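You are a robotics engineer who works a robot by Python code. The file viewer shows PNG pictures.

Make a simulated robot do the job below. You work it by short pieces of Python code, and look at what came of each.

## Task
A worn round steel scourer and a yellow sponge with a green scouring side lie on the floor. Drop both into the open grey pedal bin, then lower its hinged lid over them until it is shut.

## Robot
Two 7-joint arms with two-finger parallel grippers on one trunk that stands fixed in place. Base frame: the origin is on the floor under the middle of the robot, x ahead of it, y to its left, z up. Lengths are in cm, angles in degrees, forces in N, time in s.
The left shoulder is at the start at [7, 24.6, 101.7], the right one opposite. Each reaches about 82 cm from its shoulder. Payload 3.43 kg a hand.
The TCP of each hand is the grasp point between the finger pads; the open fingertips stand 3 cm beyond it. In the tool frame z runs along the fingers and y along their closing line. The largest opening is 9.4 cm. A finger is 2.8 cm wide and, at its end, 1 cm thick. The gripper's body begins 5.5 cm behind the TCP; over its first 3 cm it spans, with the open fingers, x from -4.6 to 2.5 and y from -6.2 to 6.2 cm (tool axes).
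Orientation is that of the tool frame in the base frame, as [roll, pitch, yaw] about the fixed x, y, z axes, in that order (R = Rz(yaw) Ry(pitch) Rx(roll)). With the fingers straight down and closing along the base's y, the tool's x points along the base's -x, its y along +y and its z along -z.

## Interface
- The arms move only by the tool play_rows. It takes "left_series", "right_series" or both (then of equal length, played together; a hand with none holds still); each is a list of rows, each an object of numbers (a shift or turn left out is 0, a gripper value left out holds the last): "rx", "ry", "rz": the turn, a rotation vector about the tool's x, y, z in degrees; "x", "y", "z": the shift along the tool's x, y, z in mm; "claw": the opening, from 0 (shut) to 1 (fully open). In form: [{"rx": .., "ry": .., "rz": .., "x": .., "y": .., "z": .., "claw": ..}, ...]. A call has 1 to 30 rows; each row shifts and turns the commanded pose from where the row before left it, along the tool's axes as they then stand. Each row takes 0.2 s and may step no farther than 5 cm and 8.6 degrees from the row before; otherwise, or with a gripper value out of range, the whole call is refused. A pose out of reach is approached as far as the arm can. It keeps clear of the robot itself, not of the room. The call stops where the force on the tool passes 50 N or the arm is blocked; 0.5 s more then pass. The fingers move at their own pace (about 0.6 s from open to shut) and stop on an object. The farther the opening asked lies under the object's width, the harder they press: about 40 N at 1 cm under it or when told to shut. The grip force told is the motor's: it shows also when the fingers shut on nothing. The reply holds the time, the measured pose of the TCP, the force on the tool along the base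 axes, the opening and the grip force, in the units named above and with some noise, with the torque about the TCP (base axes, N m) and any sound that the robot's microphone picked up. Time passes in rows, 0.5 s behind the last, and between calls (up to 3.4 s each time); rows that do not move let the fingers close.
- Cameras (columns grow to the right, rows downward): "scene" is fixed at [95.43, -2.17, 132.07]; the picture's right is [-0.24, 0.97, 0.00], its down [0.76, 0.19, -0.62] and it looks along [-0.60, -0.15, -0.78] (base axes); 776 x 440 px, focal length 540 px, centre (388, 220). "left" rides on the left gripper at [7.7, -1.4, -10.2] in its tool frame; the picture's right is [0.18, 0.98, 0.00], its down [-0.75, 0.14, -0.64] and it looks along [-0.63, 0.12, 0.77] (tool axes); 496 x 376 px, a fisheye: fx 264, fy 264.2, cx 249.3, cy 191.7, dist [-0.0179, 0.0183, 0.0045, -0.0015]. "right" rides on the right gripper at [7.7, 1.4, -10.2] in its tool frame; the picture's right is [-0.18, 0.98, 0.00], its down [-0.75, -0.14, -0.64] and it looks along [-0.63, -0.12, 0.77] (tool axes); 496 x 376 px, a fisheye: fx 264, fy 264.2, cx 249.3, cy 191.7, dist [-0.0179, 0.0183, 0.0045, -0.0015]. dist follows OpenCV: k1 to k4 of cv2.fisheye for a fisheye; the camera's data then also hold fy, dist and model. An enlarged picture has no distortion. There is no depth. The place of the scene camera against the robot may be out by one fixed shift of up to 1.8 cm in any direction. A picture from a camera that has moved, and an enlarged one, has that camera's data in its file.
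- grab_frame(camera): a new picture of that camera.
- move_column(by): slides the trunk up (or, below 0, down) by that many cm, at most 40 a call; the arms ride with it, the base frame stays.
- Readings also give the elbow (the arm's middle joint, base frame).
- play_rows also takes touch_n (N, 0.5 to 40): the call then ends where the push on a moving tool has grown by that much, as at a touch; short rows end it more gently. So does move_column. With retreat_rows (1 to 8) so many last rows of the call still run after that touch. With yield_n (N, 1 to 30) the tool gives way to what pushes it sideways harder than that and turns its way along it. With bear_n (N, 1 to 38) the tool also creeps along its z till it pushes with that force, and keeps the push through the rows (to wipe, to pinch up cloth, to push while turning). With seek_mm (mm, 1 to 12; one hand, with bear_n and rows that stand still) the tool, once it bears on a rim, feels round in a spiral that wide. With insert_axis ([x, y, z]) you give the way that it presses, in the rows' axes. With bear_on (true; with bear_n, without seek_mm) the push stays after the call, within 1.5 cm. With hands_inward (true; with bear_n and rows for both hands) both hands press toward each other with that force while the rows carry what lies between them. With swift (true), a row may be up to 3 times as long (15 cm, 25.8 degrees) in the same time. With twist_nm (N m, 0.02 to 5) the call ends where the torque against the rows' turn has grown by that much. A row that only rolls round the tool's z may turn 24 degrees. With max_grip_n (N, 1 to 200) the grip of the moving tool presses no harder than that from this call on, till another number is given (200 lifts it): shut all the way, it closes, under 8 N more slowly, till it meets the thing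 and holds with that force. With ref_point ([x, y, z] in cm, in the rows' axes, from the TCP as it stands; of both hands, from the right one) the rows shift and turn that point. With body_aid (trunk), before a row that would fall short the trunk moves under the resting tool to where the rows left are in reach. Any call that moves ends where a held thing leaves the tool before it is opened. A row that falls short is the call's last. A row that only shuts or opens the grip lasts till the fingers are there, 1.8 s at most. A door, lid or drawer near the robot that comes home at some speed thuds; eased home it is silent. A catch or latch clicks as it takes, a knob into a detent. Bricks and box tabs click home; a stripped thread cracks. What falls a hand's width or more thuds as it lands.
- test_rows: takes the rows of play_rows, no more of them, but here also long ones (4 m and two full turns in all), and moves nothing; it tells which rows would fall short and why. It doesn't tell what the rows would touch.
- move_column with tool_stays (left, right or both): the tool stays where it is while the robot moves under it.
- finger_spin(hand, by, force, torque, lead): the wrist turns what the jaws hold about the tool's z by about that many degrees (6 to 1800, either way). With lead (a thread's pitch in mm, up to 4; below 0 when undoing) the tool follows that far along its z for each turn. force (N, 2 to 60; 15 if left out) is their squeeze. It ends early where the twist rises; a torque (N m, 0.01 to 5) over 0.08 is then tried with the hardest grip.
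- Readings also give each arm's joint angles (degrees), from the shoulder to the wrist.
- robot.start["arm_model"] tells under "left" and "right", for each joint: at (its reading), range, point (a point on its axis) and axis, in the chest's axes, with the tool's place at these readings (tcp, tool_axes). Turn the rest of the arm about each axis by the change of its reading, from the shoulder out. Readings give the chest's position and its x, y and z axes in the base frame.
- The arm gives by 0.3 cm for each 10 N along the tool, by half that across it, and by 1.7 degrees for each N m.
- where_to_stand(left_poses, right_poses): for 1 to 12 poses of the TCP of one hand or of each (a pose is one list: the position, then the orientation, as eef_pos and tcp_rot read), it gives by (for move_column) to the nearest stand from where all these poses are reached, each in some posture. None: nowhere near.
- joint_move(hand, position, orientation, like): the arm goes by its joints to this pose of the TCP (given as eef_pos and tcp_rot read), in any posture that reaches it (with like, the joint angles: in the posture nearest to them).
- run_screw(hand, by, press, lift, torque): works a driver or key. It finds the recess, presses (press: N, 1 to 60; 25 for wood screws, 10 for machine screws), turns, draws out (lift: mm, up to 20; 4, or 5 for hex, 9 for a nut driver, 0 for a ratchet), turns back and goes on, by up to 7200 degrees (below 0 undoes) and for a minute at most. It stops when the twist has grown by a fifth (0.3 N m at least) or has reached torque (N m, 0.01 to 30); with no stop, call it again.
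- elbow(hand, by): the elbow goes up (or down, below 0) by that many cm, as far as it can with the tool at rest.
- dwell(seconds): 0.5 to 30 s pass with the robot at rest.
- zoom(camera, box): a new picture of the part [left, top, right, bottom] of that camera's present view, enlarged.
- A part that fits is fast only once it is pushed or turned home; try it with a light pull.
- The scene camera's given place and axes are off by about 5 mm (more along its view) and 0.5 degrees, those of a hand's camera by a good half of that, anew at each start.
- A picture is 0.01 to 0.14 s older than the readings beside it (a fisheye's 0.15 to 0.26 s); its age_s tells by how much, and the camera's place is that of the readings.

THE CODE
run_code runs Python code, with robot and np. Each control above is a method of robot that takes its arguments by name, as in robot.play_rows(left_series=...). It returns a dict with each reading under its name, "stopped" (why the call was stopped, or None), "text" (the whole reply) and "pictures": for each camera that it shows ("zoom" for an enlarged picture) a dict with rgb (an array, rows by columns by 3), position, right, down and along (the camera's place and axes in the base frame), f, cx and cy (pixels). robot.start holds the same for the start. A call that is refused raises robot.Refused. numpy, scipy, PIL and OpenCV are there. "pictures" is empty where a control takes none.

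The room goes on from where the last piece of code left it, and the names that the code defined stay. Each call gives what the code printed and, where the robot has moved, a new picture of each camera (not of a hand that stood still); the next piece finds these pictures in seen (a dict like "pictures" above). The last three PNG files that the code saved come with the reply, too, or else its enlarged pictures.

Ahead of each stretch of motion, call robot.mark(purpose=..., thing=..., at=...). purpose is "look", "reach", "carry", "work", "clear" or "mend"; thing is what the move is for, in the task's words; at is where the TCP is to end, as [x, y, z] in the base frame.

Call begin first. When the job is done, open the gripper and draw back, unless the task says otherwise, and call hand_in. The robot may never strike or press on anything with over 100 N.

Request:
begin()

```text
The code runs in /workdir/runs/start0.
time: 0.0
left_eef_pos: [45.2, -4.03, 83.58]
left_tcp_rot: [180.0, 0.1, -180.0]
left_force: [-0.1, 0.9, -0.8]
left_wrist_torque: [0.0, 0.0, -0.01]
left_grip_width: 9.4
left_gripper_force: 0.0
left_joint angles: [112.4, 8.9, 68.0, 91.7, 87.7, 85.9, -130.0]
left_elbow: [34.3, 26.52, 111.57]
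right_eef_pos: [34.67, -34.77, 88.66]
right_tcp_rot: [180.0, 0.0, -179.9]
right_force: [-0.3, -0.5, 0.2]
right_wrist_torque: [-0.01, -0.03, -0.01]
right_grip_width: 9.4
right_gripper_force: 0.1
right_joint angles: [169.6, -15.5, -25.6, 134.2, 40.2, -53.5, -28.3]
right_elbow: [14.58, -18.31, 129.04]
trunk travel left (down, up): [-59.7, 24.3]
chest position: [0.05, -0.06, 101.69]
chest axes: [[1.0, 0.0, -0.0001], [0.0, 1.0, 0.0001], [0.0001, -0.0001, 1.0]]
at 0 s; pictures: scene, right, left
```

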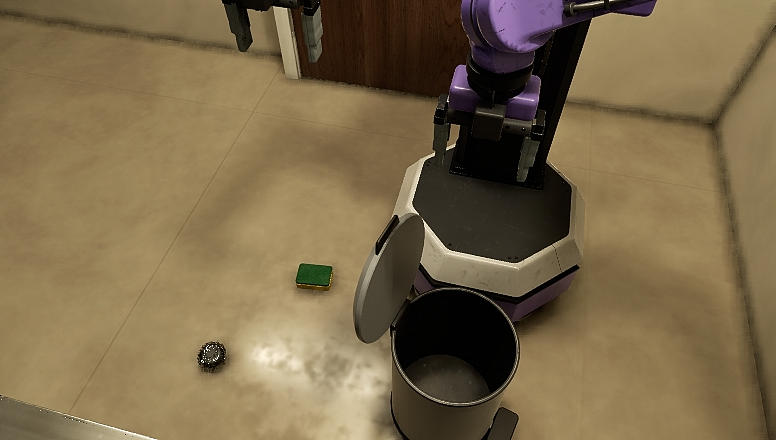

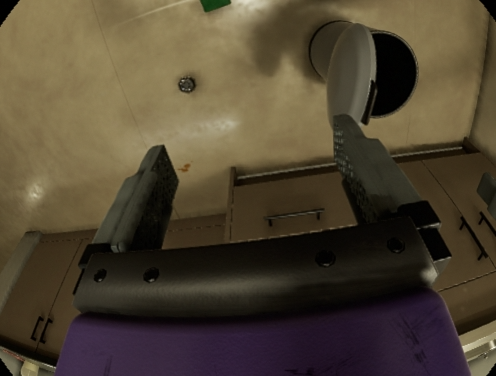

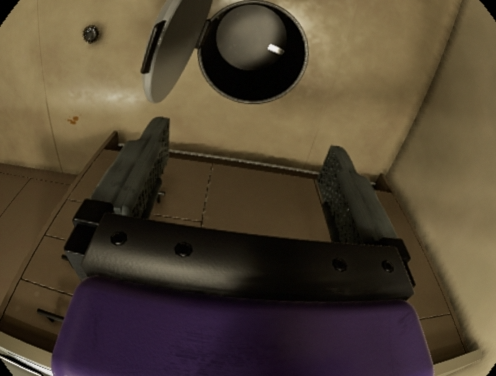

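```python
import numpy as np, cv2, json
from PIL import Image
s=robot.start
print(s.keys())
for k,v in s['pictures'].items():
    print(k,{a:(b if a!='rgb' else b.shape) for a,b in v.items()})
print(json.dumps(s['arm_model'],default=lambda o:o.tolist()))
z1=robot.zoom(camera='scene',box=[340,190,540,440])
z2=robot.zoom(camera='scene',box=[280,250,350,300])
z3=robot.zoom(camera='scene',box=[180,330,250,380])
for i,z in enumerate([z1,z2,z3]):
    p=z['pictures']['zoom']
    print({a:(b if a!='rgb' else b.shape) for a,b in p.items()})
    Image.fromarray(p['rgb']).save(f'z{i}.png')
```

```text
dict_keys(['stopped', 'text', 'time', 'left_eef_pos', 'left_tcp_rot', 'left_force', 'left_wrist_torque', 'left_grip_width', 'left_gripper_force', 'left_joint angles', 'left_elbow', 'right_eef_pos', 'right_tcp_rot', 'right_force', 'right_wrist_torque', 'right_grip_width', 'right_gripper_force', 'right_joint angles', 'right_elbow', 'trunk travel left (down, up)', 'chest position', 'chest axes', 'pictures', 'arm_model'])
scene {'position': array([ 95.43,  -2.17, 132.07]), 'right': array([-0.2371,  0.9715,  0.    ]), 'down': array([ 0.7613,  0.1858, -0.6213]), 'along': array([-0.6036, -0.1473, -0.7836]), 'f': 540.4, 'cx': 388.0, 'cy': 220.0, 'age_s': 0.054, 'rgb': (440, 776, 3)}
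right {'position': array([ 26.92, -33.24,  98.68]), 'right': array([ 0.1839,  0.9829, -0.0023]), 'down': array([ 0.7539, -0.1396,  0.642 ]), 'along': array([ 0.6307, -0.1198, -0.7668]), 'f': 264.0, 'cx': 249.3, 'cy': 191.7, 'fy': 264.2, 'dist': array([-0.0179,  0.0183,  0.0045, -0.0015]), 'model': 'fisheye', 'age_s': 0.216, 'rgb': (376, 496, 3)}
left {'position': array([37.69, -5.45, 93.67]), 'right': array([-1.850e-01,  9.827e-01, -4.000e-04]), 'down': array([0.7516, 0.1418, 0.6443]), 'along': array([ 0.6332,  0.1189, -0.7648]), 'f': 264.0, 'cx': 249.3, 'cy': 191.7, 'fy': 264.2, 'dist': array([-0.0179,  0.0183,  0.0045, -0.0015]), 'model': 'fisheye', 'age_s': 0.223, 'rgb': (376, 496, 3)}
{"left": {"at": [112.36, 8.87, 67.97, 91.7, 87.67, 85.91, -130.01], "range": [[-66.0, 170.0], [-23.0, 147.0], [-147.0, 147.0], [2.0, 144.0], [-164.0, 164.0], [-164.0, 164.0], [-172.0, 172.0]], "point": [[6.99, 17.71, 0.01], [6.99, 24.64, 0.01], [14.92, 25.98, 3.27], [34.26, 26.39, 10.02], [39.64, 16.91, 7.87], [45.27, -4.01, 0.96], [45.27, -4.01, -4.54]], "axis": [[0.0, -1.0, 0.0001], [-0.3805, 0.0001, 0.9248], [-0.9137, -0.1542, -0.3759], [0.2993, 0.3705, -0.8793], [-0.2476, 0.9201, 0.3034], [0.6629, 0.557, 0.5003], [-0.0003, 0.0001, 1.0]], "slides": [false, false, false, false, false, false, false], "tcp": [45.28, -4.02, -18.04], "tool_axes": [[-1.0, -0.0003, -0.0004], [-0.0003, 1.0, -0.0001], [0.0003, -0.0001, -1.0]]}, "right": {"at": [169.6, -15.53, -25.63, 134.22, 40.2, -53.5, -28.34], "range": [[-66.0, 170.0], [-23.0, 147.0], [-147.0, 147.0], [2.0, 144.0], [-164.0, 164.0], [-164.0, 164.0], [-172.0, 172.0]], "point": [[6.99, -17.7, 0.01], [6.99, -24.62, 0.01], [8.5, -22.29, 8.24], [14.71, -18.1, 27.3], [22.62, -23.59, 21.77], [34.66, -34.63, 5.94], [34.67, -34.63, 0.44]], "axis": [[0.0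, -1.0, 0.0001], [0.9836, 0.0, -0.1804], [0.1738, 0.2678, 0.9477], [0.3819, 0.8687, -0.3156], [0.5293, -0.4854, -0.6958], [-0.4112, -0.7622, -0.4999], [0.0003, -0.0005, -1.0]], "slides": [false, false, false, false, false, false, false], "tcp": [34.67, -34.64, -13.06], "tool_axes": [[-1.0, 0.0005, -0.0003], [0.0005, 1.0, -0.0005], [0.0003, -0.0005, -1.0]]}}
{'position': array([ 95.43,  -2.17, 132.07]), 'right': array([-0.2371,  0.9715,  0.    ]), 'down': array([ 0.7613,  0.1858, -0.6213]), 'along': array([-0.6036, -0.1473, -0.7836]), 'f': 951.0, 'cx': 296.5, 'cy': 52.8, 'age_s': 0.054, 'rgb': (440, 776, 3)}
{'position': array([ 95.43,  -2.17, 132.07]), 'right': array([-0.2371,  0.9715,  0.    ]), 'down': array([ 0.7613,  0.1858, -0.6213]), 'along': array([-0.6036, -0.1473, -0.7836]), 'f': 4755.2, 'cx': 1030.4, 'cy': -264.0, 'age_s': 0.054, 'rgb': (440, 776, 3)}
{'position': array([ 95.43,  -2.17, 132.07]), 'right': array([-0.2371,  0.9715,  0.    ]), 'down': array([ 0.7613,  0.1858, -0.6213]), 'along': array([-0.6036, -0.1473, -0.7836]), 'f': 4755.2, 'cx': 1910.4, 'cy': -968.0, 'age_s': 0.054, 'rgb': (440, 776, 3)}
at 0 s; pictures: z0.png, z1.png, z2.png
```

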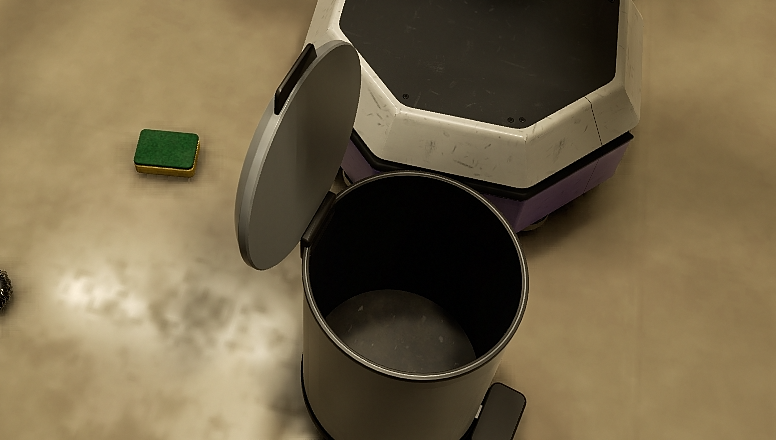

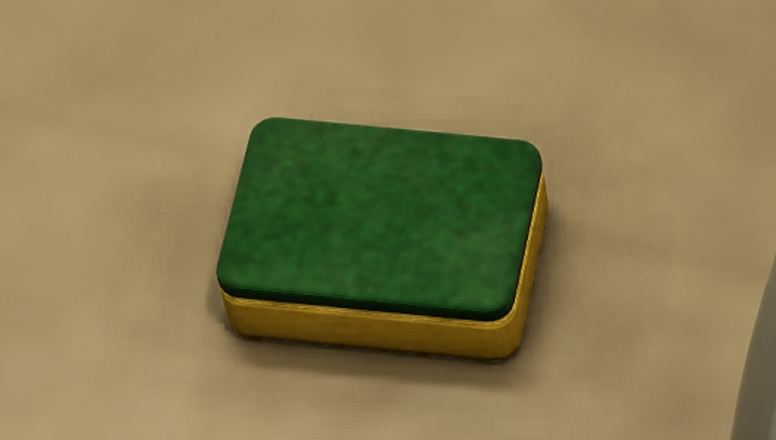

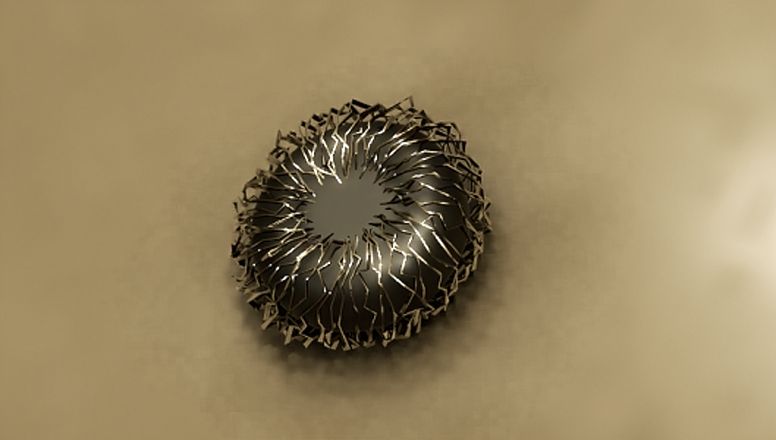

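```python
def ray(p,u,v):
    if p.get('model')=='fisheye':
        K=np.array([[p['f'],0,p['cx']],[0,p['fy'],p['cy']],[0,0,1]])
        x,y=cv2.fisheye.undistortPoints(np.array([[[u,v]]],float),K,np.array(p['dist']))[0,0]
    else:
        x=(u-p['cx'])/p['f'];y=(v-p['cy'])/p.get('fy',p['f'])
    d=x*np.array(p['right'])+y*np.array(p['down'])+np.array(p['along'])
    return np.array(p['position']),d/np.linalg.norm(d)
def onz(p,u,v,z):
    o,d=ray(p,u,v);return o+d*(z-o[2])/d[2]
def proj(p,P):
    P=np.atleast_2d(P)-np.array(p['position'])
    c=np.stack([P@np.array(p['right']),P@np.array(p['down']),P@np.array(p['along'])],1)
    if p.get('model')=='fisheye':
        r=np.hypot(c[:,0],c[:,1]);th=np.arctan2(r,c[:,2]);k=p['dist']
        td=th*(1+k[0]*th**2+k[1]*th**4+k[2]*th**6+k[3]*th**8)
        return np.stack([p['cx']+p['f']*td*c[:,0]/r,p['cy']+p['fy']*td*c[:,1]/r],1)
    return np.stack([p['cx']+p['f']*c[:,0]/c[:,2],p['cy']+p.get('fy',p['f'])*c[:,1]/c[:,2]],1)
def tri(*rs):
    A=np.zeros((3,3));b=np.zeros(3)
    for o,d in rs:
        M=np.eye(3)-np.outer(d,d);A+=M;b+=M@o
    P=np.linalg.solve(A,b)
    return P,[float(np.linalg.norm(np.cross(P-o,d))) for o,d in rs]
np.set_printoptions(precision=2,suppress=True)
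Z1,Z2,Z3=[z['pictures']['zoom'] for z in (z1,z2,z3)]
for uv in [(255,115),(548,141),(514,311),(213,286)]: print(onz(Z2,*uv,3.2))
for uv in [(232,336),(515,362)]: print(onz(Z2,*uv,0))
print(onz(Z3,361,224,1.8),onz(Z3,345,205,3.5),onz(Z3,232,230,1.8),onz(Z3,490,215,1.8))
def zm(cam,box,name):
    p=robot.zoom(camera=cam,box=box)['pictures']['zoom']
    Image.fromarray(p['rgb']).save(name);return p
ZL=zm('left',[130,0,320,125],'z0.png')
ZR=zm('right',[290,5,440,135],'z1.png')
ZS=zm('scene',[340,205,530,415],'z2.png')
print(ZL['rgb'].shape)
```

```text
[ 17.43 -47.17   3.2 ]
[ 16.14 -37.61   3.2 ]
[ 22.53 -36.74   3.2 ]
[ 23.91 -46.28   3.2 ]
[ 23.77 -46.14   0.  ]
[ 22.53 -36.99   0.  ]
[ 48.9  -60.04   1.8 ] [ 49.08 -59.98   3.5 ] [ 49.96 -63.61   1.8 ] [ 47.75 -56.5    1.8 ]
(496, 496, 3)
at 0 s; pictures: z0.png, z1.png, z2.png
```

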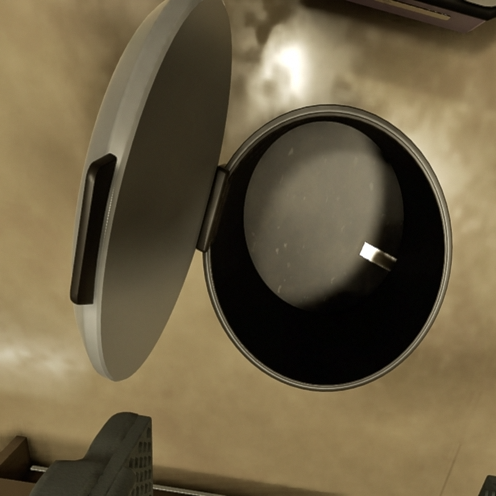

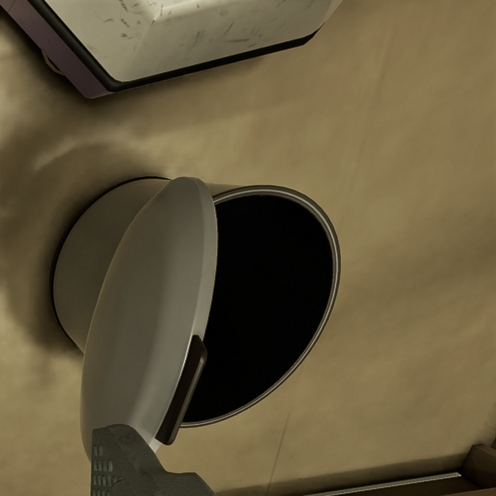

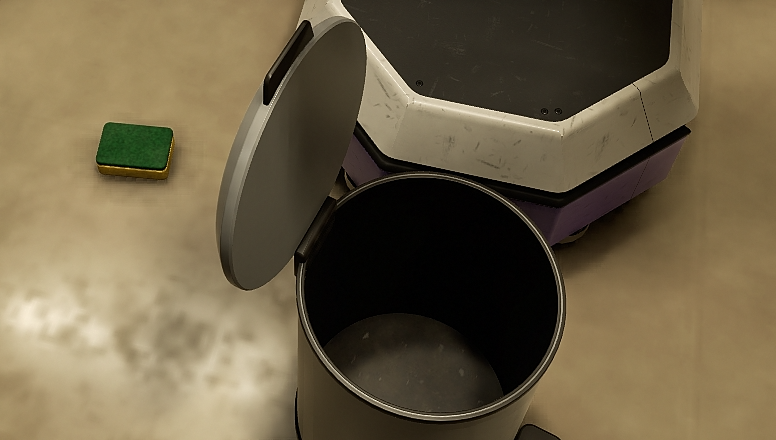

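```python
from scipy.optimize import least_squares
rimL=[(329,104),(452,243),(327,391),(204,258),(415,144),(424,339),(236,347),(245,145)]
rimR=[(255,185),(340,270),(318,204),(300,362),(190,427),(326,320),(250,407)]
rimS=[(420,171),(566,302),(440,421),(298,285),(520,208),(530,385),(335,375),(365,185)]
def res(x):
    r=[]
    for p,pts in ((ZL,rimL),(ZR,rimR),(ZS,rimS)):
        for uv in pts:
            P=onz(p,*uv,x[2]);r.append(np.hypot(*(P[:2]-x[:2]))-x[3])
    return r
f=least_squares(res,[50,0,30,11]);print(f.x,np.array(res(f.x)))
# hinge ends, handle ends
print('hinge near',tri(ray(ZL,223,167),ray(ZS,331,198)))
print('hinge far',tri(ray(ZL,202,250),ray(ZS,299,260)))
print('handle near',tri(ray(ZL,96,161),ray(ZS,305,21),ray(ZR,207,348)))
print('handle far',tri(ray(ZL,73,302),ray(ZS,265,81),ray(ZR,171,444)))
print('handle base near',tri(ray(ZL,115,155),ray(ZS,313,37)))
print('handle base far',tri(ray(ZL,93,304),ray(ZS,267,105)))
print(tri(ray(s['pictures']['right'],187,85),ray(Z3,361,224),ray(s['pictures']['left'],91,34)))
ZR2=zm('right',[165,0,255,100],'z0.png')
ZL2=zm('left',[70,10,115,55],'z1.png')
ZS2=zm('scene',[350,200,440,350],'z2.png')
```

```text
[47.3  -1.84 34.78 12.2 ] [-0.31 -0.95  0.41  0.79 -0.81 -0.4   1.01  0.1   0.19 -0.6  -0.23 -0.71
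  0.16 -0.78 -0.24  0.53  1.63  0.23 -1.26  1.5   0.96 -0.88 -0.35]
hinge near (array([ 41.5 , -12.09,  37.94]), [0.8456678582652752, 0.8456678582652749])
hinge far (array([ 48.08, -13.67,  37.07]), [0.8780545124344598, 0.8780545124344605])
handle near (array([ 40.34, -15.32,  61.74]), [0.5798588810095476, 0.9600100400862955, 0.5770759171986511])
handle far (array([ 46.9 , -16.94,  62.04]), [0.5581014436933137, 0.9809979527425348, 0.6031007400867726])
handle base near (array([ 40.51, -14.31,  60.97]), [0.7405377540179576, 0.740537754017953])
handle base far (array([ 47.63, -16.17,  60.7 ]), [0.6167562749034406, 0.6167562749034385])
(array([ 49.9 , -60.19,   4.12]), [1.013026755484396, 1.1258827948427226, 0.44213646607116397])
at 0 s; pictures: z0.png, z1.png, z2.png
```

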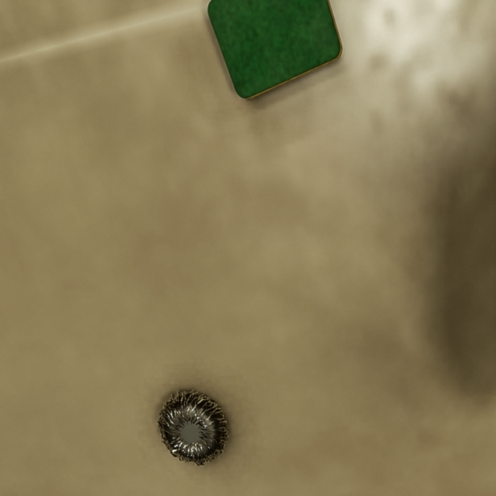

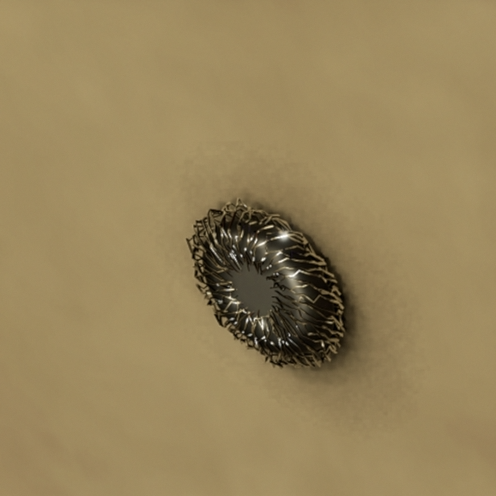

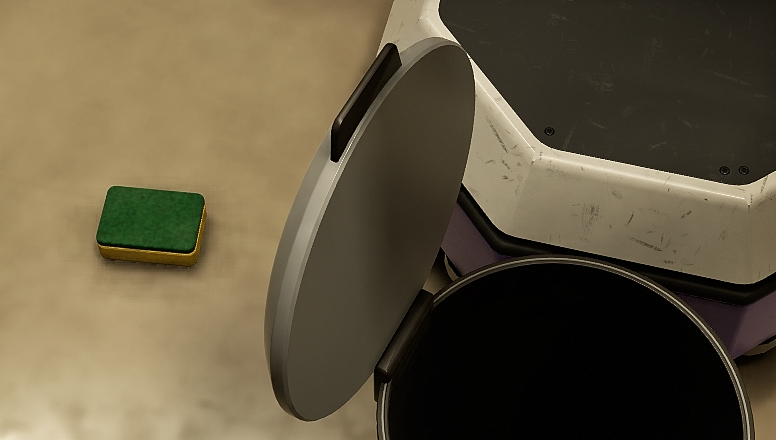

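```python
from scipy.spatial.transform import Rotation as Rot
def adj(p,dp,dr):
    q=dict(p);R=Rot.from_rotvec(np.radians(dr)).as_matrix()
    q['position']=np.array(p['position'])+dp
    for k in('right','down','along'):q[k]=R@np.array(p[k])
    return q
ties={'hinge near':[('L',ZL,223,167),('S',ZS,331,198)],
'hinge far':[('L',ZL,202,250),('S',ZS,299,260)],
'handle near':[('L',ZL,96,161),('S',ZS,305,21),('R',ZR,207,348)],
'handle far':[('L',ZL,73,302),('S',ZS,265,81),('R',ZR,171,444)],
'hb near':[('L',ZL,115,155),('S',ZS,313,37)],
'hb far':[('L',ZL,93,304),('S',ZS,267,105)],
'scourer top':[('L',ZL2,253,290),('R',ZR2,189,433),('S',Z3,345,205)],
'sp corner1':[('R',ZR2,241,100),('S',Z2,213,286)],
'sp corner2':[('R',ZR2,343,54),('S',Z2,514,311)]}
def ba(x,show=False):
    c={'S':(x[4:7],x[7:10]),'L':(x[10:13],x[13:16]),'R':(x[16:19],x[19:22])}
    r=[]
    for n,p,pts in (('L',ZL,rimL),('R',ZR,rimR),('S',ZS,rimS)):
        q=adj(p,*c[n])
        for uv in pts:
            P=onz(q,*uv,x[2]);r.append((np.hypot(*(P[:2]-x[:2]))-x[3])/0.15)
    for k,t in ties.items():
        rs=[ray(adj(p,*c[n]),u,v) for n,p,u,v in t]
        P,e=tri(*rs)
        for o,d in rs: r+=list(np.cross(P-o,d)/0.2)
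        if k.startswith('sp') or k.startswith('sc'): r.append((P[2]-3.2)/0.6)
        if show:print(k,P,np.array(e))
    r+=list(x[4:7]/1.0)+list(x[7:10]/0.4)+list(x[10:13]/0.25)+list(x[13:16]/0.25)+list(x[16:19]/0.25)+list(x[19:22]/0.25)
    return np.array(r)
g=least_squares(ba,np.r_[f.x,np.zeros(18)]);print(g.x);print(ba(g.x,True)[:23]*0.15)
SC=(g.x[4:7],g.x[7:10])
q=adj(Z2,*SC)
for uv in [(255,115),(548,141),(514,311),(213,286)]: print(onz(q,*uv,3.2))
for uv in [(232,336),(515,362)]: print(onz(q,*uv,0))
S0=adj(s['pictures']['scene'],*SC)
print('base',[onz(S0,*uv,25) for uv in [(405,168),(392,215),(420,260),(440,281),(520,297),(580,262)]])
pr=s['pictures']['right']
print('cabinet floor edge',[onz(pr,*uv,0) for uv in [(232,168),(340,158),(466,138),(226,214),(30,232)]])
print('cabinet floor edge',[onz(s['pictures']['left'],*uv,0) for uv in [(115,132),(250,160),(385,176),(75,175),(0,163)]])
print('counter',[onz(S0,*uv,90) for uv in [(0,396),(157,439)]])
```

```text
[47.65 -2.36 34.15 12.38 -0.02 -0.93 -0.53 -0.42 -0.42  0.23 -0.16  0.15
  0.17 -0.01  0.17  0.01  0.16 -0.09 -0.13  0.09 -0.02 -0.14]
hinge near [ 41.31 -13.23  35.27] [0.04 0.04]
hinge far [ 48.16 -14.81  34.7 ] [0.01 0.01]
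handle near [ 40.59 -15.91  61.14] [0.05 0.17 0.12]
handle far [ 47.25 -17.55  61.44] [0.01 0.07 0.08]
hb near [ 40.35 -15.53  58.87] [0.07 0.07]
hb far [ 47.86 -17.33  59.07] [0.04 0.04]
scourer top [ 50.32 -61.92   3.1 ] [0.13 0.03 0.11]
sp corner1 [ 25.41 -48.14   3.22] [0.05 0.05]
sp corner2 [ 24.1  -38.78   3.23] [0.11 0.11]
[ 0.06 -0.11 -0.07  0.01 -0.01 -0.    0.1  -0.1   0.08  0.04  0.09 -0.09
  0.08 -0.09  0.11  0.07  0.03  0.09 -0.08  0.05 -0.09 -0.03 -0.13]
[ 19.   -49.09   3.2 ]
[ 17.73 -39.57   3.2 ]
[ 24.05 -38.69   3.2 ]
[ 25.41 -48.19   3.2 ]
[ 25.29 -48.08   0.  ]
[ 24.06 -38.96   0.  ]
base [array([ -3.9 , -23.99,  25.  ]), array([ 12.76, -23.56,  25.  ]), array([ 24.46, -13.89,  25.  ]), array([29.05, -8.23, 25.  ]), array([28.95, 10.  , 25.  ]), array([16.16, 22.79, 25.  ])]
cabinet floor edge [array([ 92.83, -53.82,   0.  ]), array([95.83, -3.95,  0.  ]), array([92.52, 71.15,  0.  ]), array([120.92, -63.57,   0.  ]), array([ 117.33, -226.61,    0.  ])]
cabinet floor edge [array([ 93.02, -53.75,   0.  ]), array([97.96,  6.16,  0.  ]), array([93.25, 72.  ,  0.  ]), array([120.86, -81.54,   0.  ]), array([ 120.87, -142.39,    0.  ])]
counter [array([ 88.01, -36.63,  90.  ]), array([ 88.01, -23.03,  90.  ])]
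at 0 s; pictures: none, as the robot has not moved
```

```python
from scipy.spatial.transform import Slerp, RotationSpline
from scipy.interpolate import CubicSpline, PchipInterpolator
def E(rpy): return Rot.from_euler('xyz',rpy,degrees=True)
def eul(R): return R.as_euler('xyz',degrees=True)
def Rz(a): return Rot.from_euler('z',a,degrees=True)
DOWN=E([180,0,180])
def down(yaw,tilt=0):  # tilt>0: fingers lean toward heading yaw
    return Rz(yaw)*Rot.from_euler('y',-tilt,degrees=True)*DOWN
def pose(p,R): return [float(a) for a in p]+[float(a) for a in eul(R)]
def to_rows(p0,R0,ps,Rs,claws=None):
    rows=[];p=np.array(p0,float);R=R0
    for i,(q,Q) in enumerate(zip(ps,Rs)):
        d=R.inv().apply(np.array(q)-p)*10;r=np.degrees((R.inv()*Q).as_rotvec())
        row=dict(x=float(d[0]),y=float(d[1]),z=float(d[2]),rx=float(r[0]),ry=float(r[1]),rz=float(r[2]))
        if claws is not None and claws[i] is not None: row['claw']=float(claws[i])
        rows.append(row);p=np.array(q,float);R=Q
    return rows
AM=s['arm_model']
def fk(h,q,chest):
    m=AM[h];R=np.eye(3);t=np.zeros(3);pts=[]
    for i in range(7):
        pt=np.array(m['point'][i]);ax=np.array(m['axis'][i]);ax=ax/np.linalg.norm(ax)
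        pts.append(R@pt+t+chest)
        Ri=Rot.from_rotvec(ax*np.radians(q[i]-m['at'][i])).as_matrix()
        t=t+R@(pt-Ri@pt);R=R@Ri
    return R@np.array(m['tcp'])+t+chest,Rot.from_matrix(R@np.array(m['tool_axes']).T),np.array(pts)
BIN=np.array([47.65,-2.36,34.15]);FY=76.5
fr=np.array([np.cos(np.radians(FY)),np.sin(np.radians(FY)),0]);hx=np.array([fr[1],-fr[0],0]);up=np.array([0,0,1.])
HINGE=np.array([44.7,-14.6,34.6])
def lidpose(a,r=27.6,off=0.0,H=None):
    H=HINGE if H is None else H
    e=np.cos(np.radians(a))*fr+np.sin(np.radians(a))*up;n=-np.sin(np.radians(a))*fr+np.cos(np.radians(a))*up
    return H+r*e+off*n,Rot.from_matrix(np.stack([-hx,-n,-e],1))
print(lidpose(95)[0],eul(lidpose(95)[1]),np.linalg.det(lidpose(95)[1].as_matrix()))
for t in (0,15,25):
    print(t,robot.where_to_stand(right_poses=[pose([50.3,-61.9,3.4],down(-40,t))])['text'])
print(robot.where_to_stand(right_poses=[pose([21.5,-43.9,3.4],down(-82))])['text'])
print(robot.where_to_stand(right_poses=[pose([21.5,-43.9,3.4],down(98))])['text'])
print(robot.where_to_stand(left_poses=[pose(*lidpose(a)) for a in (95,70,45,20,0)])['text'])
pL=np.array(s['left_eef_pos']);RL=E(s['left_tcp_rot']);pR=np.array(s['right_eef_pos']);RR=E(s['right_tcp_rot'])
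r=robot.test_rows(right_series=to_rows(pR,RR,[[48,-60,68],[49.5,-61.2,56]],[down(-40,15)]*2));print(r)
for dz in (30,35,40):
    ps=[[42,26,92]]+[lidpose(95,33)[0]+up*dz]+[lidpose(a)[0]+up*dz for a in (95,80,60,40,20,0)]+[lidpose(0,33)[0]+up*dz]
    Rs=[down(-13.5)]+[lidpose(a)[1] for a in (95,95,80,60,40,20,0,0)]
    print(dz,robot.test_rows(left_series=to_rows(pL,RL,ps,Rs))['text'])
```

```text
[ 44.14 -16.94  62.09] [175.    0.  166.5] 0.9999999999999997
0 by: None
15 by: None
25 by: -50.0
by: -40.0
by: -40.0
by: None
{'stopped': None, 'text': 'every row is in reach', 'every row is in reach': '', 'pictures': {}}
30 left hand would fall short: row 1, 2, 6, 7, 8, 9 (row 1: joint 7 at its end (1 is at the shoulder); short by 1.7 cm and 1.0 degrees; the last pose is in reach with the trunk moved by -10.0 cm; with body_aid the robot looks for a place from which the rows are in reach)
35 left hand would fall short: row 1, 2, 3, 6, 7, 8, 9 (row 1: joint 7 at its end (1 is at the shoulder); short by 1.7 cm and 1.0 degrees; another posture of the arm reaches the last pose; with body_aid the robot looks for a place from which the rows are in reach)
40 left hand would fall short: row 1, 2, 3, 7, 8, 9 (row 1: joint 7 at its end (1 is at the shoulder); short by 1.7 cm and 1.0 degrees; another posture of the arm reaches the last pose; with body_aid the robot looks for a place from which the rows are in reach)
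at 0 s; pictures: scene
```

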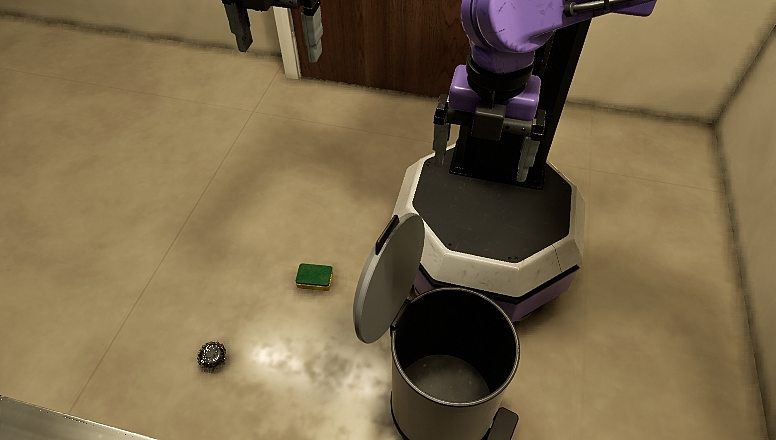

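```python
def fkJ(h,q,chest):
    m=AM[h];R=np.eye(3);t=np.zeros(3);pts=[];axs=[]
    for i in range(7):
        pt=np.array(m['point'][i]);ax=np.array(m['axis'][i]);ax=ax/np.linalg.norm(ax)
        pts.append(R@pt+t+chest);axs.append(R@ax)
        Ri=cv2.Rodrigues(ax*np.radians(q[i]-m['at'][i]))[0]
        t=t+R@(pt-Ri@pt);R=R@Ri
    p=R@np.array(m['tcp'])+t+chest;pts=np.array(pts);axs=np.array(axs)
    J=np.vstack([np.cross(axs,p-pts).T,axs.T*20])
    return p,R@np.array(m['tool_axes']).T,pts,J
def ik(h,q,p,R,zs,n=60):
    q=np.array(q,float);rg=np.array(AM[h]['range']);ch=np.array([0,0,zs]);Rm=R.as_matrix()
    for _ in range(n):
        pp,RR_,pts,J=fkJ(h,q,ch)
        e=np.r_[np.array(p)-pp,20*cv2.Rodrigues(Rm@RR_.T)[0].ravel()]
        if np.linalg.norm(e)<0.02:break
        dq=np.degrees(J.T@np.linalg.solve(J@J.T+1.0*np.eye(6),e))
        lock=((q<=rg[:,0]+1.01)&(dq<0))|((q>=rg[:,1]-1.01)&(dq>0))
        if lock.any():
            J=J*(~lock);dq=np.degrees(J.T@np.linalg.solve(J@J.T+1.0*np.eye(6),e))
        dq*=min(1,12/max(1e-9,np.abs(dq).max()))
        q=np.clip(q+dq,rg[:,0]+1,rg[:,1]-1)
    return q,np.linalg.norm(e),pts
def track(h,q,ps,Rs,zs,show=True):
    p0,R0,_=fk(h,q,np.array([0,0,zs]));out=[]
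    for p,R in zip(ps,Rs):
        p=np.array(p,float);n=int(max(np.linalg.norm(p-p0)/3,np.degrees((R0.inv()*R).magnitude())/6))+1
        sl=Slerp([0,1],Rot.concatenate([R0,R]));em=0
        for k in range(1,n+1):
            q,e,pts=ik(h,q,p0+(p-p0)*k/n,sl(k/n),zs);em=max(em,e)
        if show:print(p,'q',q.round(),'err %.1f'%em,'elb',pts[3].round(),'wr',pts[5].round())
        p0,R0=p,R;out.append((q,em,pts))
    return out
qL=np.array(s['left_joint angles']);qR=np.array(s['right_joint angles'])
for zs in (55,60,65,70):
    print(zs)
    ps=[[42,24,zs-5]]+[lidpose(95,33)[0]]+[lidpose(a)[0] for a in (95,80,60,40,20,0)]+[lidpose(0,33)[0]]
    Rs=[down(10)]+[lidpose(a)[1] for a in (95,95,80,60,40,20,0,0)]
    track('left',qL,ps,Rs,zs)
    print(robot.test_rows(left_series=to_rows(pL,RL,[np.array(p)+up*(101.7-zs) for p in ps],Rs))['text'])
```

```text
55
[42. 24. 50.] q [ 143.   59.   55.  117.   83.  109. -155.] err 0.0 elb [19. 48. 68.] wr [42. 24. 69.]
[ 44.03 -17.4   67.47] q [ 139.  -20.   76.   40.   96.  124. -171.] err 4.1 elb [26. 12. 73.] wr [ 41. -15.  85.]
[ 44.14 -16.94  62.09] q [ 135.  -21.   73.   43.   96.  123. -171.] err 3.1 elb [27. 12. 72.] wr [ 42. -17.  81.]
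[45.82 -9.94 61.78] q [ 126.   -0.   85.   62.   93.  115. -166.] err 0.9 elb [30. 21. 72.] wr [47. -7. 80.]
[47.92 -1.18 58.5 ] q [ 113.   26.   93.   84.   99.   98. -161.] err 0.0 elb [32. 35. 66.] wr [50.  8. 75.]
[49.64  5.96 52.34] q [  94.   45.  101.   93.  109.   87. -171.] err 0.0 elb [30. 43. 57.] wr [53. 20. 65.]
[50.75 10.62 44.04] q [  38.   35.  146.   99.   79.   99. -171.] err 3.5 elb [24. 43. 41.] wr [52. 27. 52.]
[51.14 12.24 34.6 ] q [  30.   43.  146.   97.  102.   76. -171.] err 11.4 elb [20. 43. 37.] wr [50. 29. 41.]
[52.4  17.49 34.6 ] q [  32.   49.  146.   95.  106.   78. -171.] err 10.2 elb [20. 45. 39.] wr [51. 33. 42.]
left hand would fall short: row 2, 3, 4, 7, 8, 9 (row 2: joint 7 at its end (1 is at the shoulder); short by 9.3 cm and 5.0 degrees; another posture of the arm reaches the last pose; with body_aid the robot looks for a place from which the rows are in reach)
60
[42. 24. 55.] q [ 143.   59.   55.  117.   83.  109. -155.] err 0.0 elb [19. 48. 73.] wr [42. 24. 74.]
[ 44.03 -17.4   67.47] q [ 132.  -22.   80.   42.   86.  127. -171.] err 2.2 elb [26. 11. 78.] wr [ 42. -17.  86.]
[ 44.14 -16.94  62.09] q [ 127.  -22.   78.   45.   85.  124. -171.] err 1.3 elb [28. 11. 75.] wr [ 43. -18.  81.]
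[45.82 -9.94 61.78] q [ 120.    3.   87.   70.   89.  110. -160.] err 0.0 elb [32. 23. 74.] wr [47. -7. 80.]
[47.92 -1.18 58.5 ] q [ 105.   28.   95.   90.   95.   94. -159.] err 0.0 elb [33. 36. 67.] wr [50.  8. 75.]
[49.64  5.96 52.34] q [  80.   44.  110.   95.   99.   87. -171.] err 0.0 elb [29. 43. 57.] wr [53. 20. 65.]
[50.75 10.62 44.04] q [  45.   48.  135.   99.   97.   80. -171.] err 5.6 elb [22. 44. 44.] wr [51. 29. 51.]
[51.14 12.24 34.6 ] q [  26.   42.  146.   96.   98.   73. -171.] err 13.7 elb [19. 43. 41.] wr [49. 28. 42.]
[52.4  17.49 34.6 ] q [  28.   47.  146.   94.  102.   75. -171.] err 11.6 elb [19. 45. 43.] wr [50. 32. 43.]
left hand would fall short: row 2, 3, 7, 8, 9 (row 2: joint 7 at its end (1 is at the shoulder); short by 5.1 cm and 3.0 degrees; another posture of the arm reaches the last pose; with body_aid the robot looks for a place from which the rows are in reach)
65
[42. 24. 60.] q [ 143.   59.   55.  117.   83.  109. -155.] err 0.0 elb [19. 48. 78.] wr [42. 24. 79.]
[ 44.03 -17.4   67.47] q [ 125.  -22.   82.   45.   81.  126. -171.] err 0.7 elb [28. 11. 80.] wr [ 43. -18.  86.]
[ 44.14 -16.94  62.09] q [ 116.  -20.   87.   51.   70.  125. -166.] err 0.0 elb [31. 12. 76.] wr [ 44. -19.  81.]
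[45.82 -9.94 61.78] q [ 106.    4.   96.   76.   72.  113. -156.] err 0.0 elb [35. 24. 73.] wr [47. -7. 80.]
[47.92 -1.18 58.5 ] q [  89.   28.  107.   93.   78.   99. -158.] err 0.0 elb [34. 36. 65.] wr [50.  8. 75.]
[49.64  5.96 52.34] q [  68.   43.  117.   97.   90.   87. -171.] err 0.4 elb [29. 43. 58.] wr [53. 20. 65.]
[50.75 10.62 44.04] q [  41.   51.  132.   98.   99.   73. -171.] err 6.7 elb [21. 44. 48.] wr [51. 29. 52.]
[51.14 12.24 34.6 ] q [  22.   40.  146.   94.   94.   71. -171.] err 11.4 elb [18. 42. 44.] wr [48. 28. 44.]
[52.4  17.49 34.6 ] q [  24.   45.  146.   93.   98.   72. -171.] err 13.0 elb [18. 44. 46.] wr [49. 32. 44.]
left hand would fall short: row 2, 3, 7, 8, 9 (row 2: the arm would meet the robot's body; short by 3.5 cm and 2.0 degrees; another posture of the arm reaches the last pose; with body_aid the robot looks for a place from which the rows are in reach)
70
[42. 24. 65.] q [ 143.   59.   55.  117.   83.  109. -155.] err 0.0 elb [19. 48. 83.] wr [42. 24. 84.]
[ 44.03 -17.4   67.47] q [ 123.  -22.   77.   49.   86.  118. -166.] err 0.0 elb [29. 11. 83.] wr [ 44. -19.  86.]
[ 44.14 -16.94  62.09] q [ 117.  -19.   76.   57.   85.  111. -158.] err 0.0 elb [31. 12. 81.] wr [ 44. -19.  81.]
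[45.82 -9.94 61.78] q [ 111.    6.   83.   80.   87.   96. -150.] err 0.0 elb [34. 25. 80.] wr [47. -7. 80.]
[47.92 -1.18 58.5 ] q [  97.   31.   89.   95.   93.   82. -156.] err 0.0 elb [33. 37. 73.] wr [50.  8. 75.]
[49.64  5.96 52.34] q [  69.   46.  108.   97.   95.   77. -171.] err 1.3 elb [28. 43. 60.] wr [52. 20. 65.]
[50.75 10.62 44.04] q [  31.   46.  140.   96.   88.   75. -171.] err 8.0 elb [21. 46. 56.] wr [50. 29. 53.]
[51.14 12.24 34.6 ] q [  19.   37.  146.   92.   89.   69. -171.] err 12.9 elb [17. 41. 48.] wr [48. 27. 45.]
[52.4  17.49 34.6 ] q [  21.   43.  146.   90.   93.   69. -171.] err 14.3 elb [17. 43. 50.] wr [48. 31. 46.]
left hand would fall short: row 2, 6, 7, 8, 9 (row 2: the arm would meet the robot's body; short by 2.0 cm and 1.0 degrees; another posture of the arm reaches the last pose; with body_aid the robot looks for a place from which the rows are in reach)
at 0 s; pictures: scene
```

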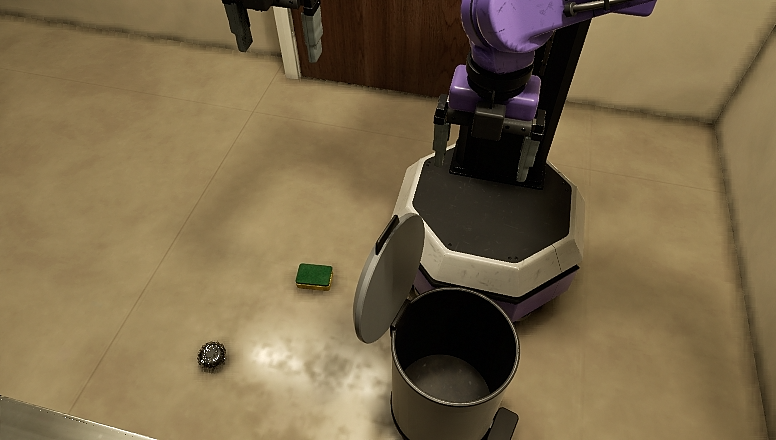

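```python
def lidR(a,lean=0,flip=False):
    R=lidpose(a)[1]*Rot.from_euler('y',-lean,degrees=True)   # lean>0: fingers point away from the robot
    return R*Rz(180) if flip else R
print(lidR(90,25).apply([0,0,1]))
rng=np.random.default_rng(0)
def margin(h,q):
    rg=np.array(AM[h]['range']);return np.minimum(q-rg[:,0],rg[:,1]-q).min()
for flip in (False,True):
  for lean in (0,15,30):
    print(flip,lean,robot.where_to_stand(left_poses=[pose(lidpose(a,29)[0],lidR(a,lean,flip)) for a in (95,70,45,20,0)])['text'])
    for zs in (60,68,75):
        txt=[]
        for a in (95,45,0):
            best={}
            for k in range(25):
                rg=np.array(AM['left']['range']);q,e,pts=ik('left',rng.uniform(rg[:,0],rg[:,1]),lidpose(a,29)[0],lidR(a,lean,flip),zs,80)
                if e<0.1:
                    b=int(np.sign(q[5]))
                    if b not in best or margin('left',q)>margin('left',best[b]):best[b]=q
            txt.append(f"a{a}: "+' '.join(str(best[b].round().astype(int).tolist()) for b in sorted(best)))
        print('   ',zs,' | '.join(txt))
```

```text
[ 0.41 -0.1  -0.91]
False 0 by: None
    60 a95:  | a45: [131, 35, 49, 95, 8, -69, 30] [91, 43, 102, 94, 101, 89, -169] | a0: [73, 42, 72, 66, 35, -95, -4] [41, 37, 130, 66, 113, 102, 137]
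    68 a95: [110, -19, 91, 53, -29, -127, 105] [114, -19, 87, 53, 69, 123, -164] | a45: [100, 44, 78, 97, -24, -70, 44] [144, -19, -5, 97, -139, 90, 110] | a0: [68, 29, 59, 47, 52, -106, -9] [66, 30, 65, 46, 159, 106, 106]
    75 a95: [80, -22, 116, 59, -53, -152, 124] [106, -18, 84, 59, 68, 114, -156] | a45: [117, 32, 44, 95, 3, -53, 12] [114, 34, 48, 95, 149, 54, 168] | a0: 
False 15 by: -40.0
    60 a95: [116, -16, 101, 60, -39, -129, 109] [125, -15, 90, 60, 68, 118, -158] | a45: [118, 49, 71, 107, -30, -55, 50] [92, 51, 100, 107, 98, 69, -153] | a0: [94, 41, 38, 81, 64, -81, -30] [99, 34, 26, 81, -153, 88, 96]
    68 a95: [110, -13, 93, 70, -48, -117, 108] [83, -21, 122, 70, -20, 162, 169] | a45: [145, 18, 21, 109, 46, -40, -21] [86, 52, 95, 109, 96, 59, -154] | a0: [64, 42, 71, 65, 39, -80, -22] [88, 7, -4, 65, -134, 118, 73]
    75 a95: [122, -15, 71, 75, -42, -88, 95] [93, -13, 99, 75, 32, 122, -151] | a45: [73, 51, 98, 108, -61, -56, 53] [74, 51, 98, 108, 90, 56, -156] | a0: [55, 30, 70, 43, 46, -93, -21] [68, -3, -29, 43, -114, 134, 70]
False 30 by: -40.0
    60 a95: [97, -17, 118, 75, -63, -147, 124] [133, -10, 83, 75, 75, 98, -140] | a45: [86, 55, 106, 119, -70, -59, 78] [128, 52, 61, 119, 110, 34, -136] | a0: [94, 49, 39, 94, 69, -64, -48] [92, 50, 43, 94, -148, 62, 100]
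    68 a95: [122, -9, 82, 83, -58, -96, 107] [150, -19, 60, 83, 110, 67, -129] | a45: [65, 54, 115, 120, -83, -57, 75] [51, 49, 130, 120, 58, 67, -140] | a0: [79, 42, 44, 79, 72, -71, -49] [93, 16, 5, 79, -122, 101, 72]
    75 a95: [108, -9, 84, 87, -72, -99, 113] [59, -20, 120, 87, -45, 153, 171] | a45: [127, 36, 33, 118, 66, -4, -77] [134, 25, 24, 118, -96, 16, 83] | a0: [53, 39, 73, 62, 49, -71, -40] [75, -3, -19, 62, -105, 124, 66]
True 0 by: None
    60 a95:  | a45: [122, 40, 62, 94, -4, -72, -140] [78, 39, 119, 94, 86, 98, 12] | a0: [92, 30, 33, 66, 71, -104, 164] [53, 42, 107, 66, 132, 97, -49]
    68 a95: [110, -19, 93, 53, -30, -128, -75] [111, -19, 90, 53, 64, 126, 15] | a45: [87, 45, 95, 97, -32, -78, -127] [93, 45, 87, 97, 110, 74, 8] | a0: [39, 27, 131, 47, -4, -113, -164] [48, 31, 108, 47, 124, 107, -62]
    75 a95: [109, -18, 80, 59, -33, -111, -83] [84, -21, 111, 59, 12, 145, 4] | a45: [73, 43, 101, 95, -42, -77, -130] [54, 37, 126, 95, 72, 93, 5] | a0: 
True 15 by: -40.0
    60 a95: [132, -16, 81, 59, -25, -110, -86] [107, -19, 112, 59, 23, 143, 6] | a45: [128, 46, 59, 107, -20, -50, -138] [73, 45, 123, 107, 80, 84, 27] | a0: [103, 22, 11, 81, 98, -100, 147] [101, -6, -20, 81, -131, 138, -119]
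    68 a95: [114, -13, 89, 70, -45, -111, -76] [114, -13, 89, 70, 63, 111, 32] | a45: [90, 52, 90, 109, -50, -57, -124] [54, 42, 133, 109, 67, 85, 22] | a0: [78, 35, 43, 65, 65, -87, 149] [24, -13, -145, 65, 0, 149, -72]
    75 a95: [96, -12, 96, 75, -61, -118, -68] [98, -12, 94, 75, 42, 116, 33] | a45: [67, 50, 105, 108, -63, -60, -124] [51, 45, 125, 108, 71, 73, 21] | a0: [68, 19, 28, 43, 91, -104, 153] [35, -12, -123, 43, -24, 149, -91]
True 30 by: -40.0
    60 a95: [132, -10, 84, 75, -46, -100, -79] [123, -10, 92, 75, 57, 110, 36] | a45: [112, 56, 78, 119, -62, -43, -110] [123, 54, 65, 119, 105, 37, 46] | a0: [105, 35, 19, 94, 93, -79, 129] [89, 53, 48, 94, -151, 59, -77]
    68 a95: [73, -21, 123, 83, -77, -163, -49] [102, -10, 99, 83, 30, 120, 35] | a45: [144, 29, 26, 120, 54, -13, 133] [83, 57, 96, 120, 76, 46, 49] | a0: [89, 29, 21, 79, 98, -86, 130] [85, 36, 32, 79, -139, 78, -94]
    75 a95: [114, -10, 79, 87, -68, -93, -69] [108, -9, 84, 87, 47, 100, 52] | a45: [54, 53, 115, 118, -92, -51, -110] [135, 22, 22, 118, -94, 19, -98] | a0: [76, 20, 18, 62, 109, -96, 135] [75, 21, 19, 62, -130, 95, -102]
at 0 s; pictures: scene
```

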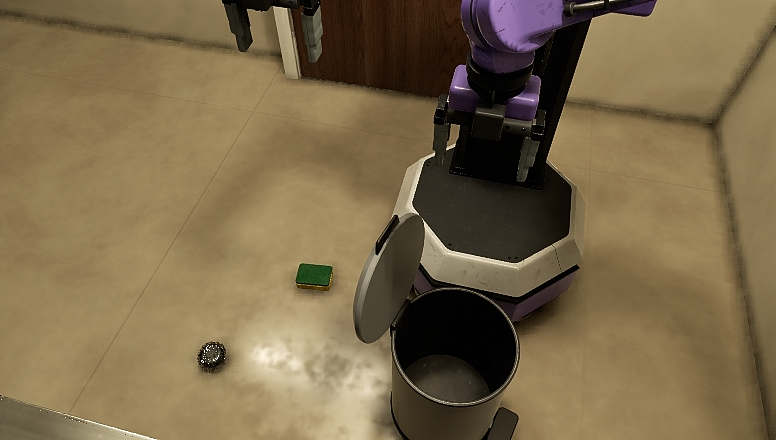

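```python
A1=zm('scene',[365,208,415,260],'z0.png')
A2=zm('left',[120,15,185,80],'z1.png')
A3=zm('right',[345,75,400,130],'z2.png')
```

```text
at 0 s; pictures: z0.png, z1.png, z2.png
```

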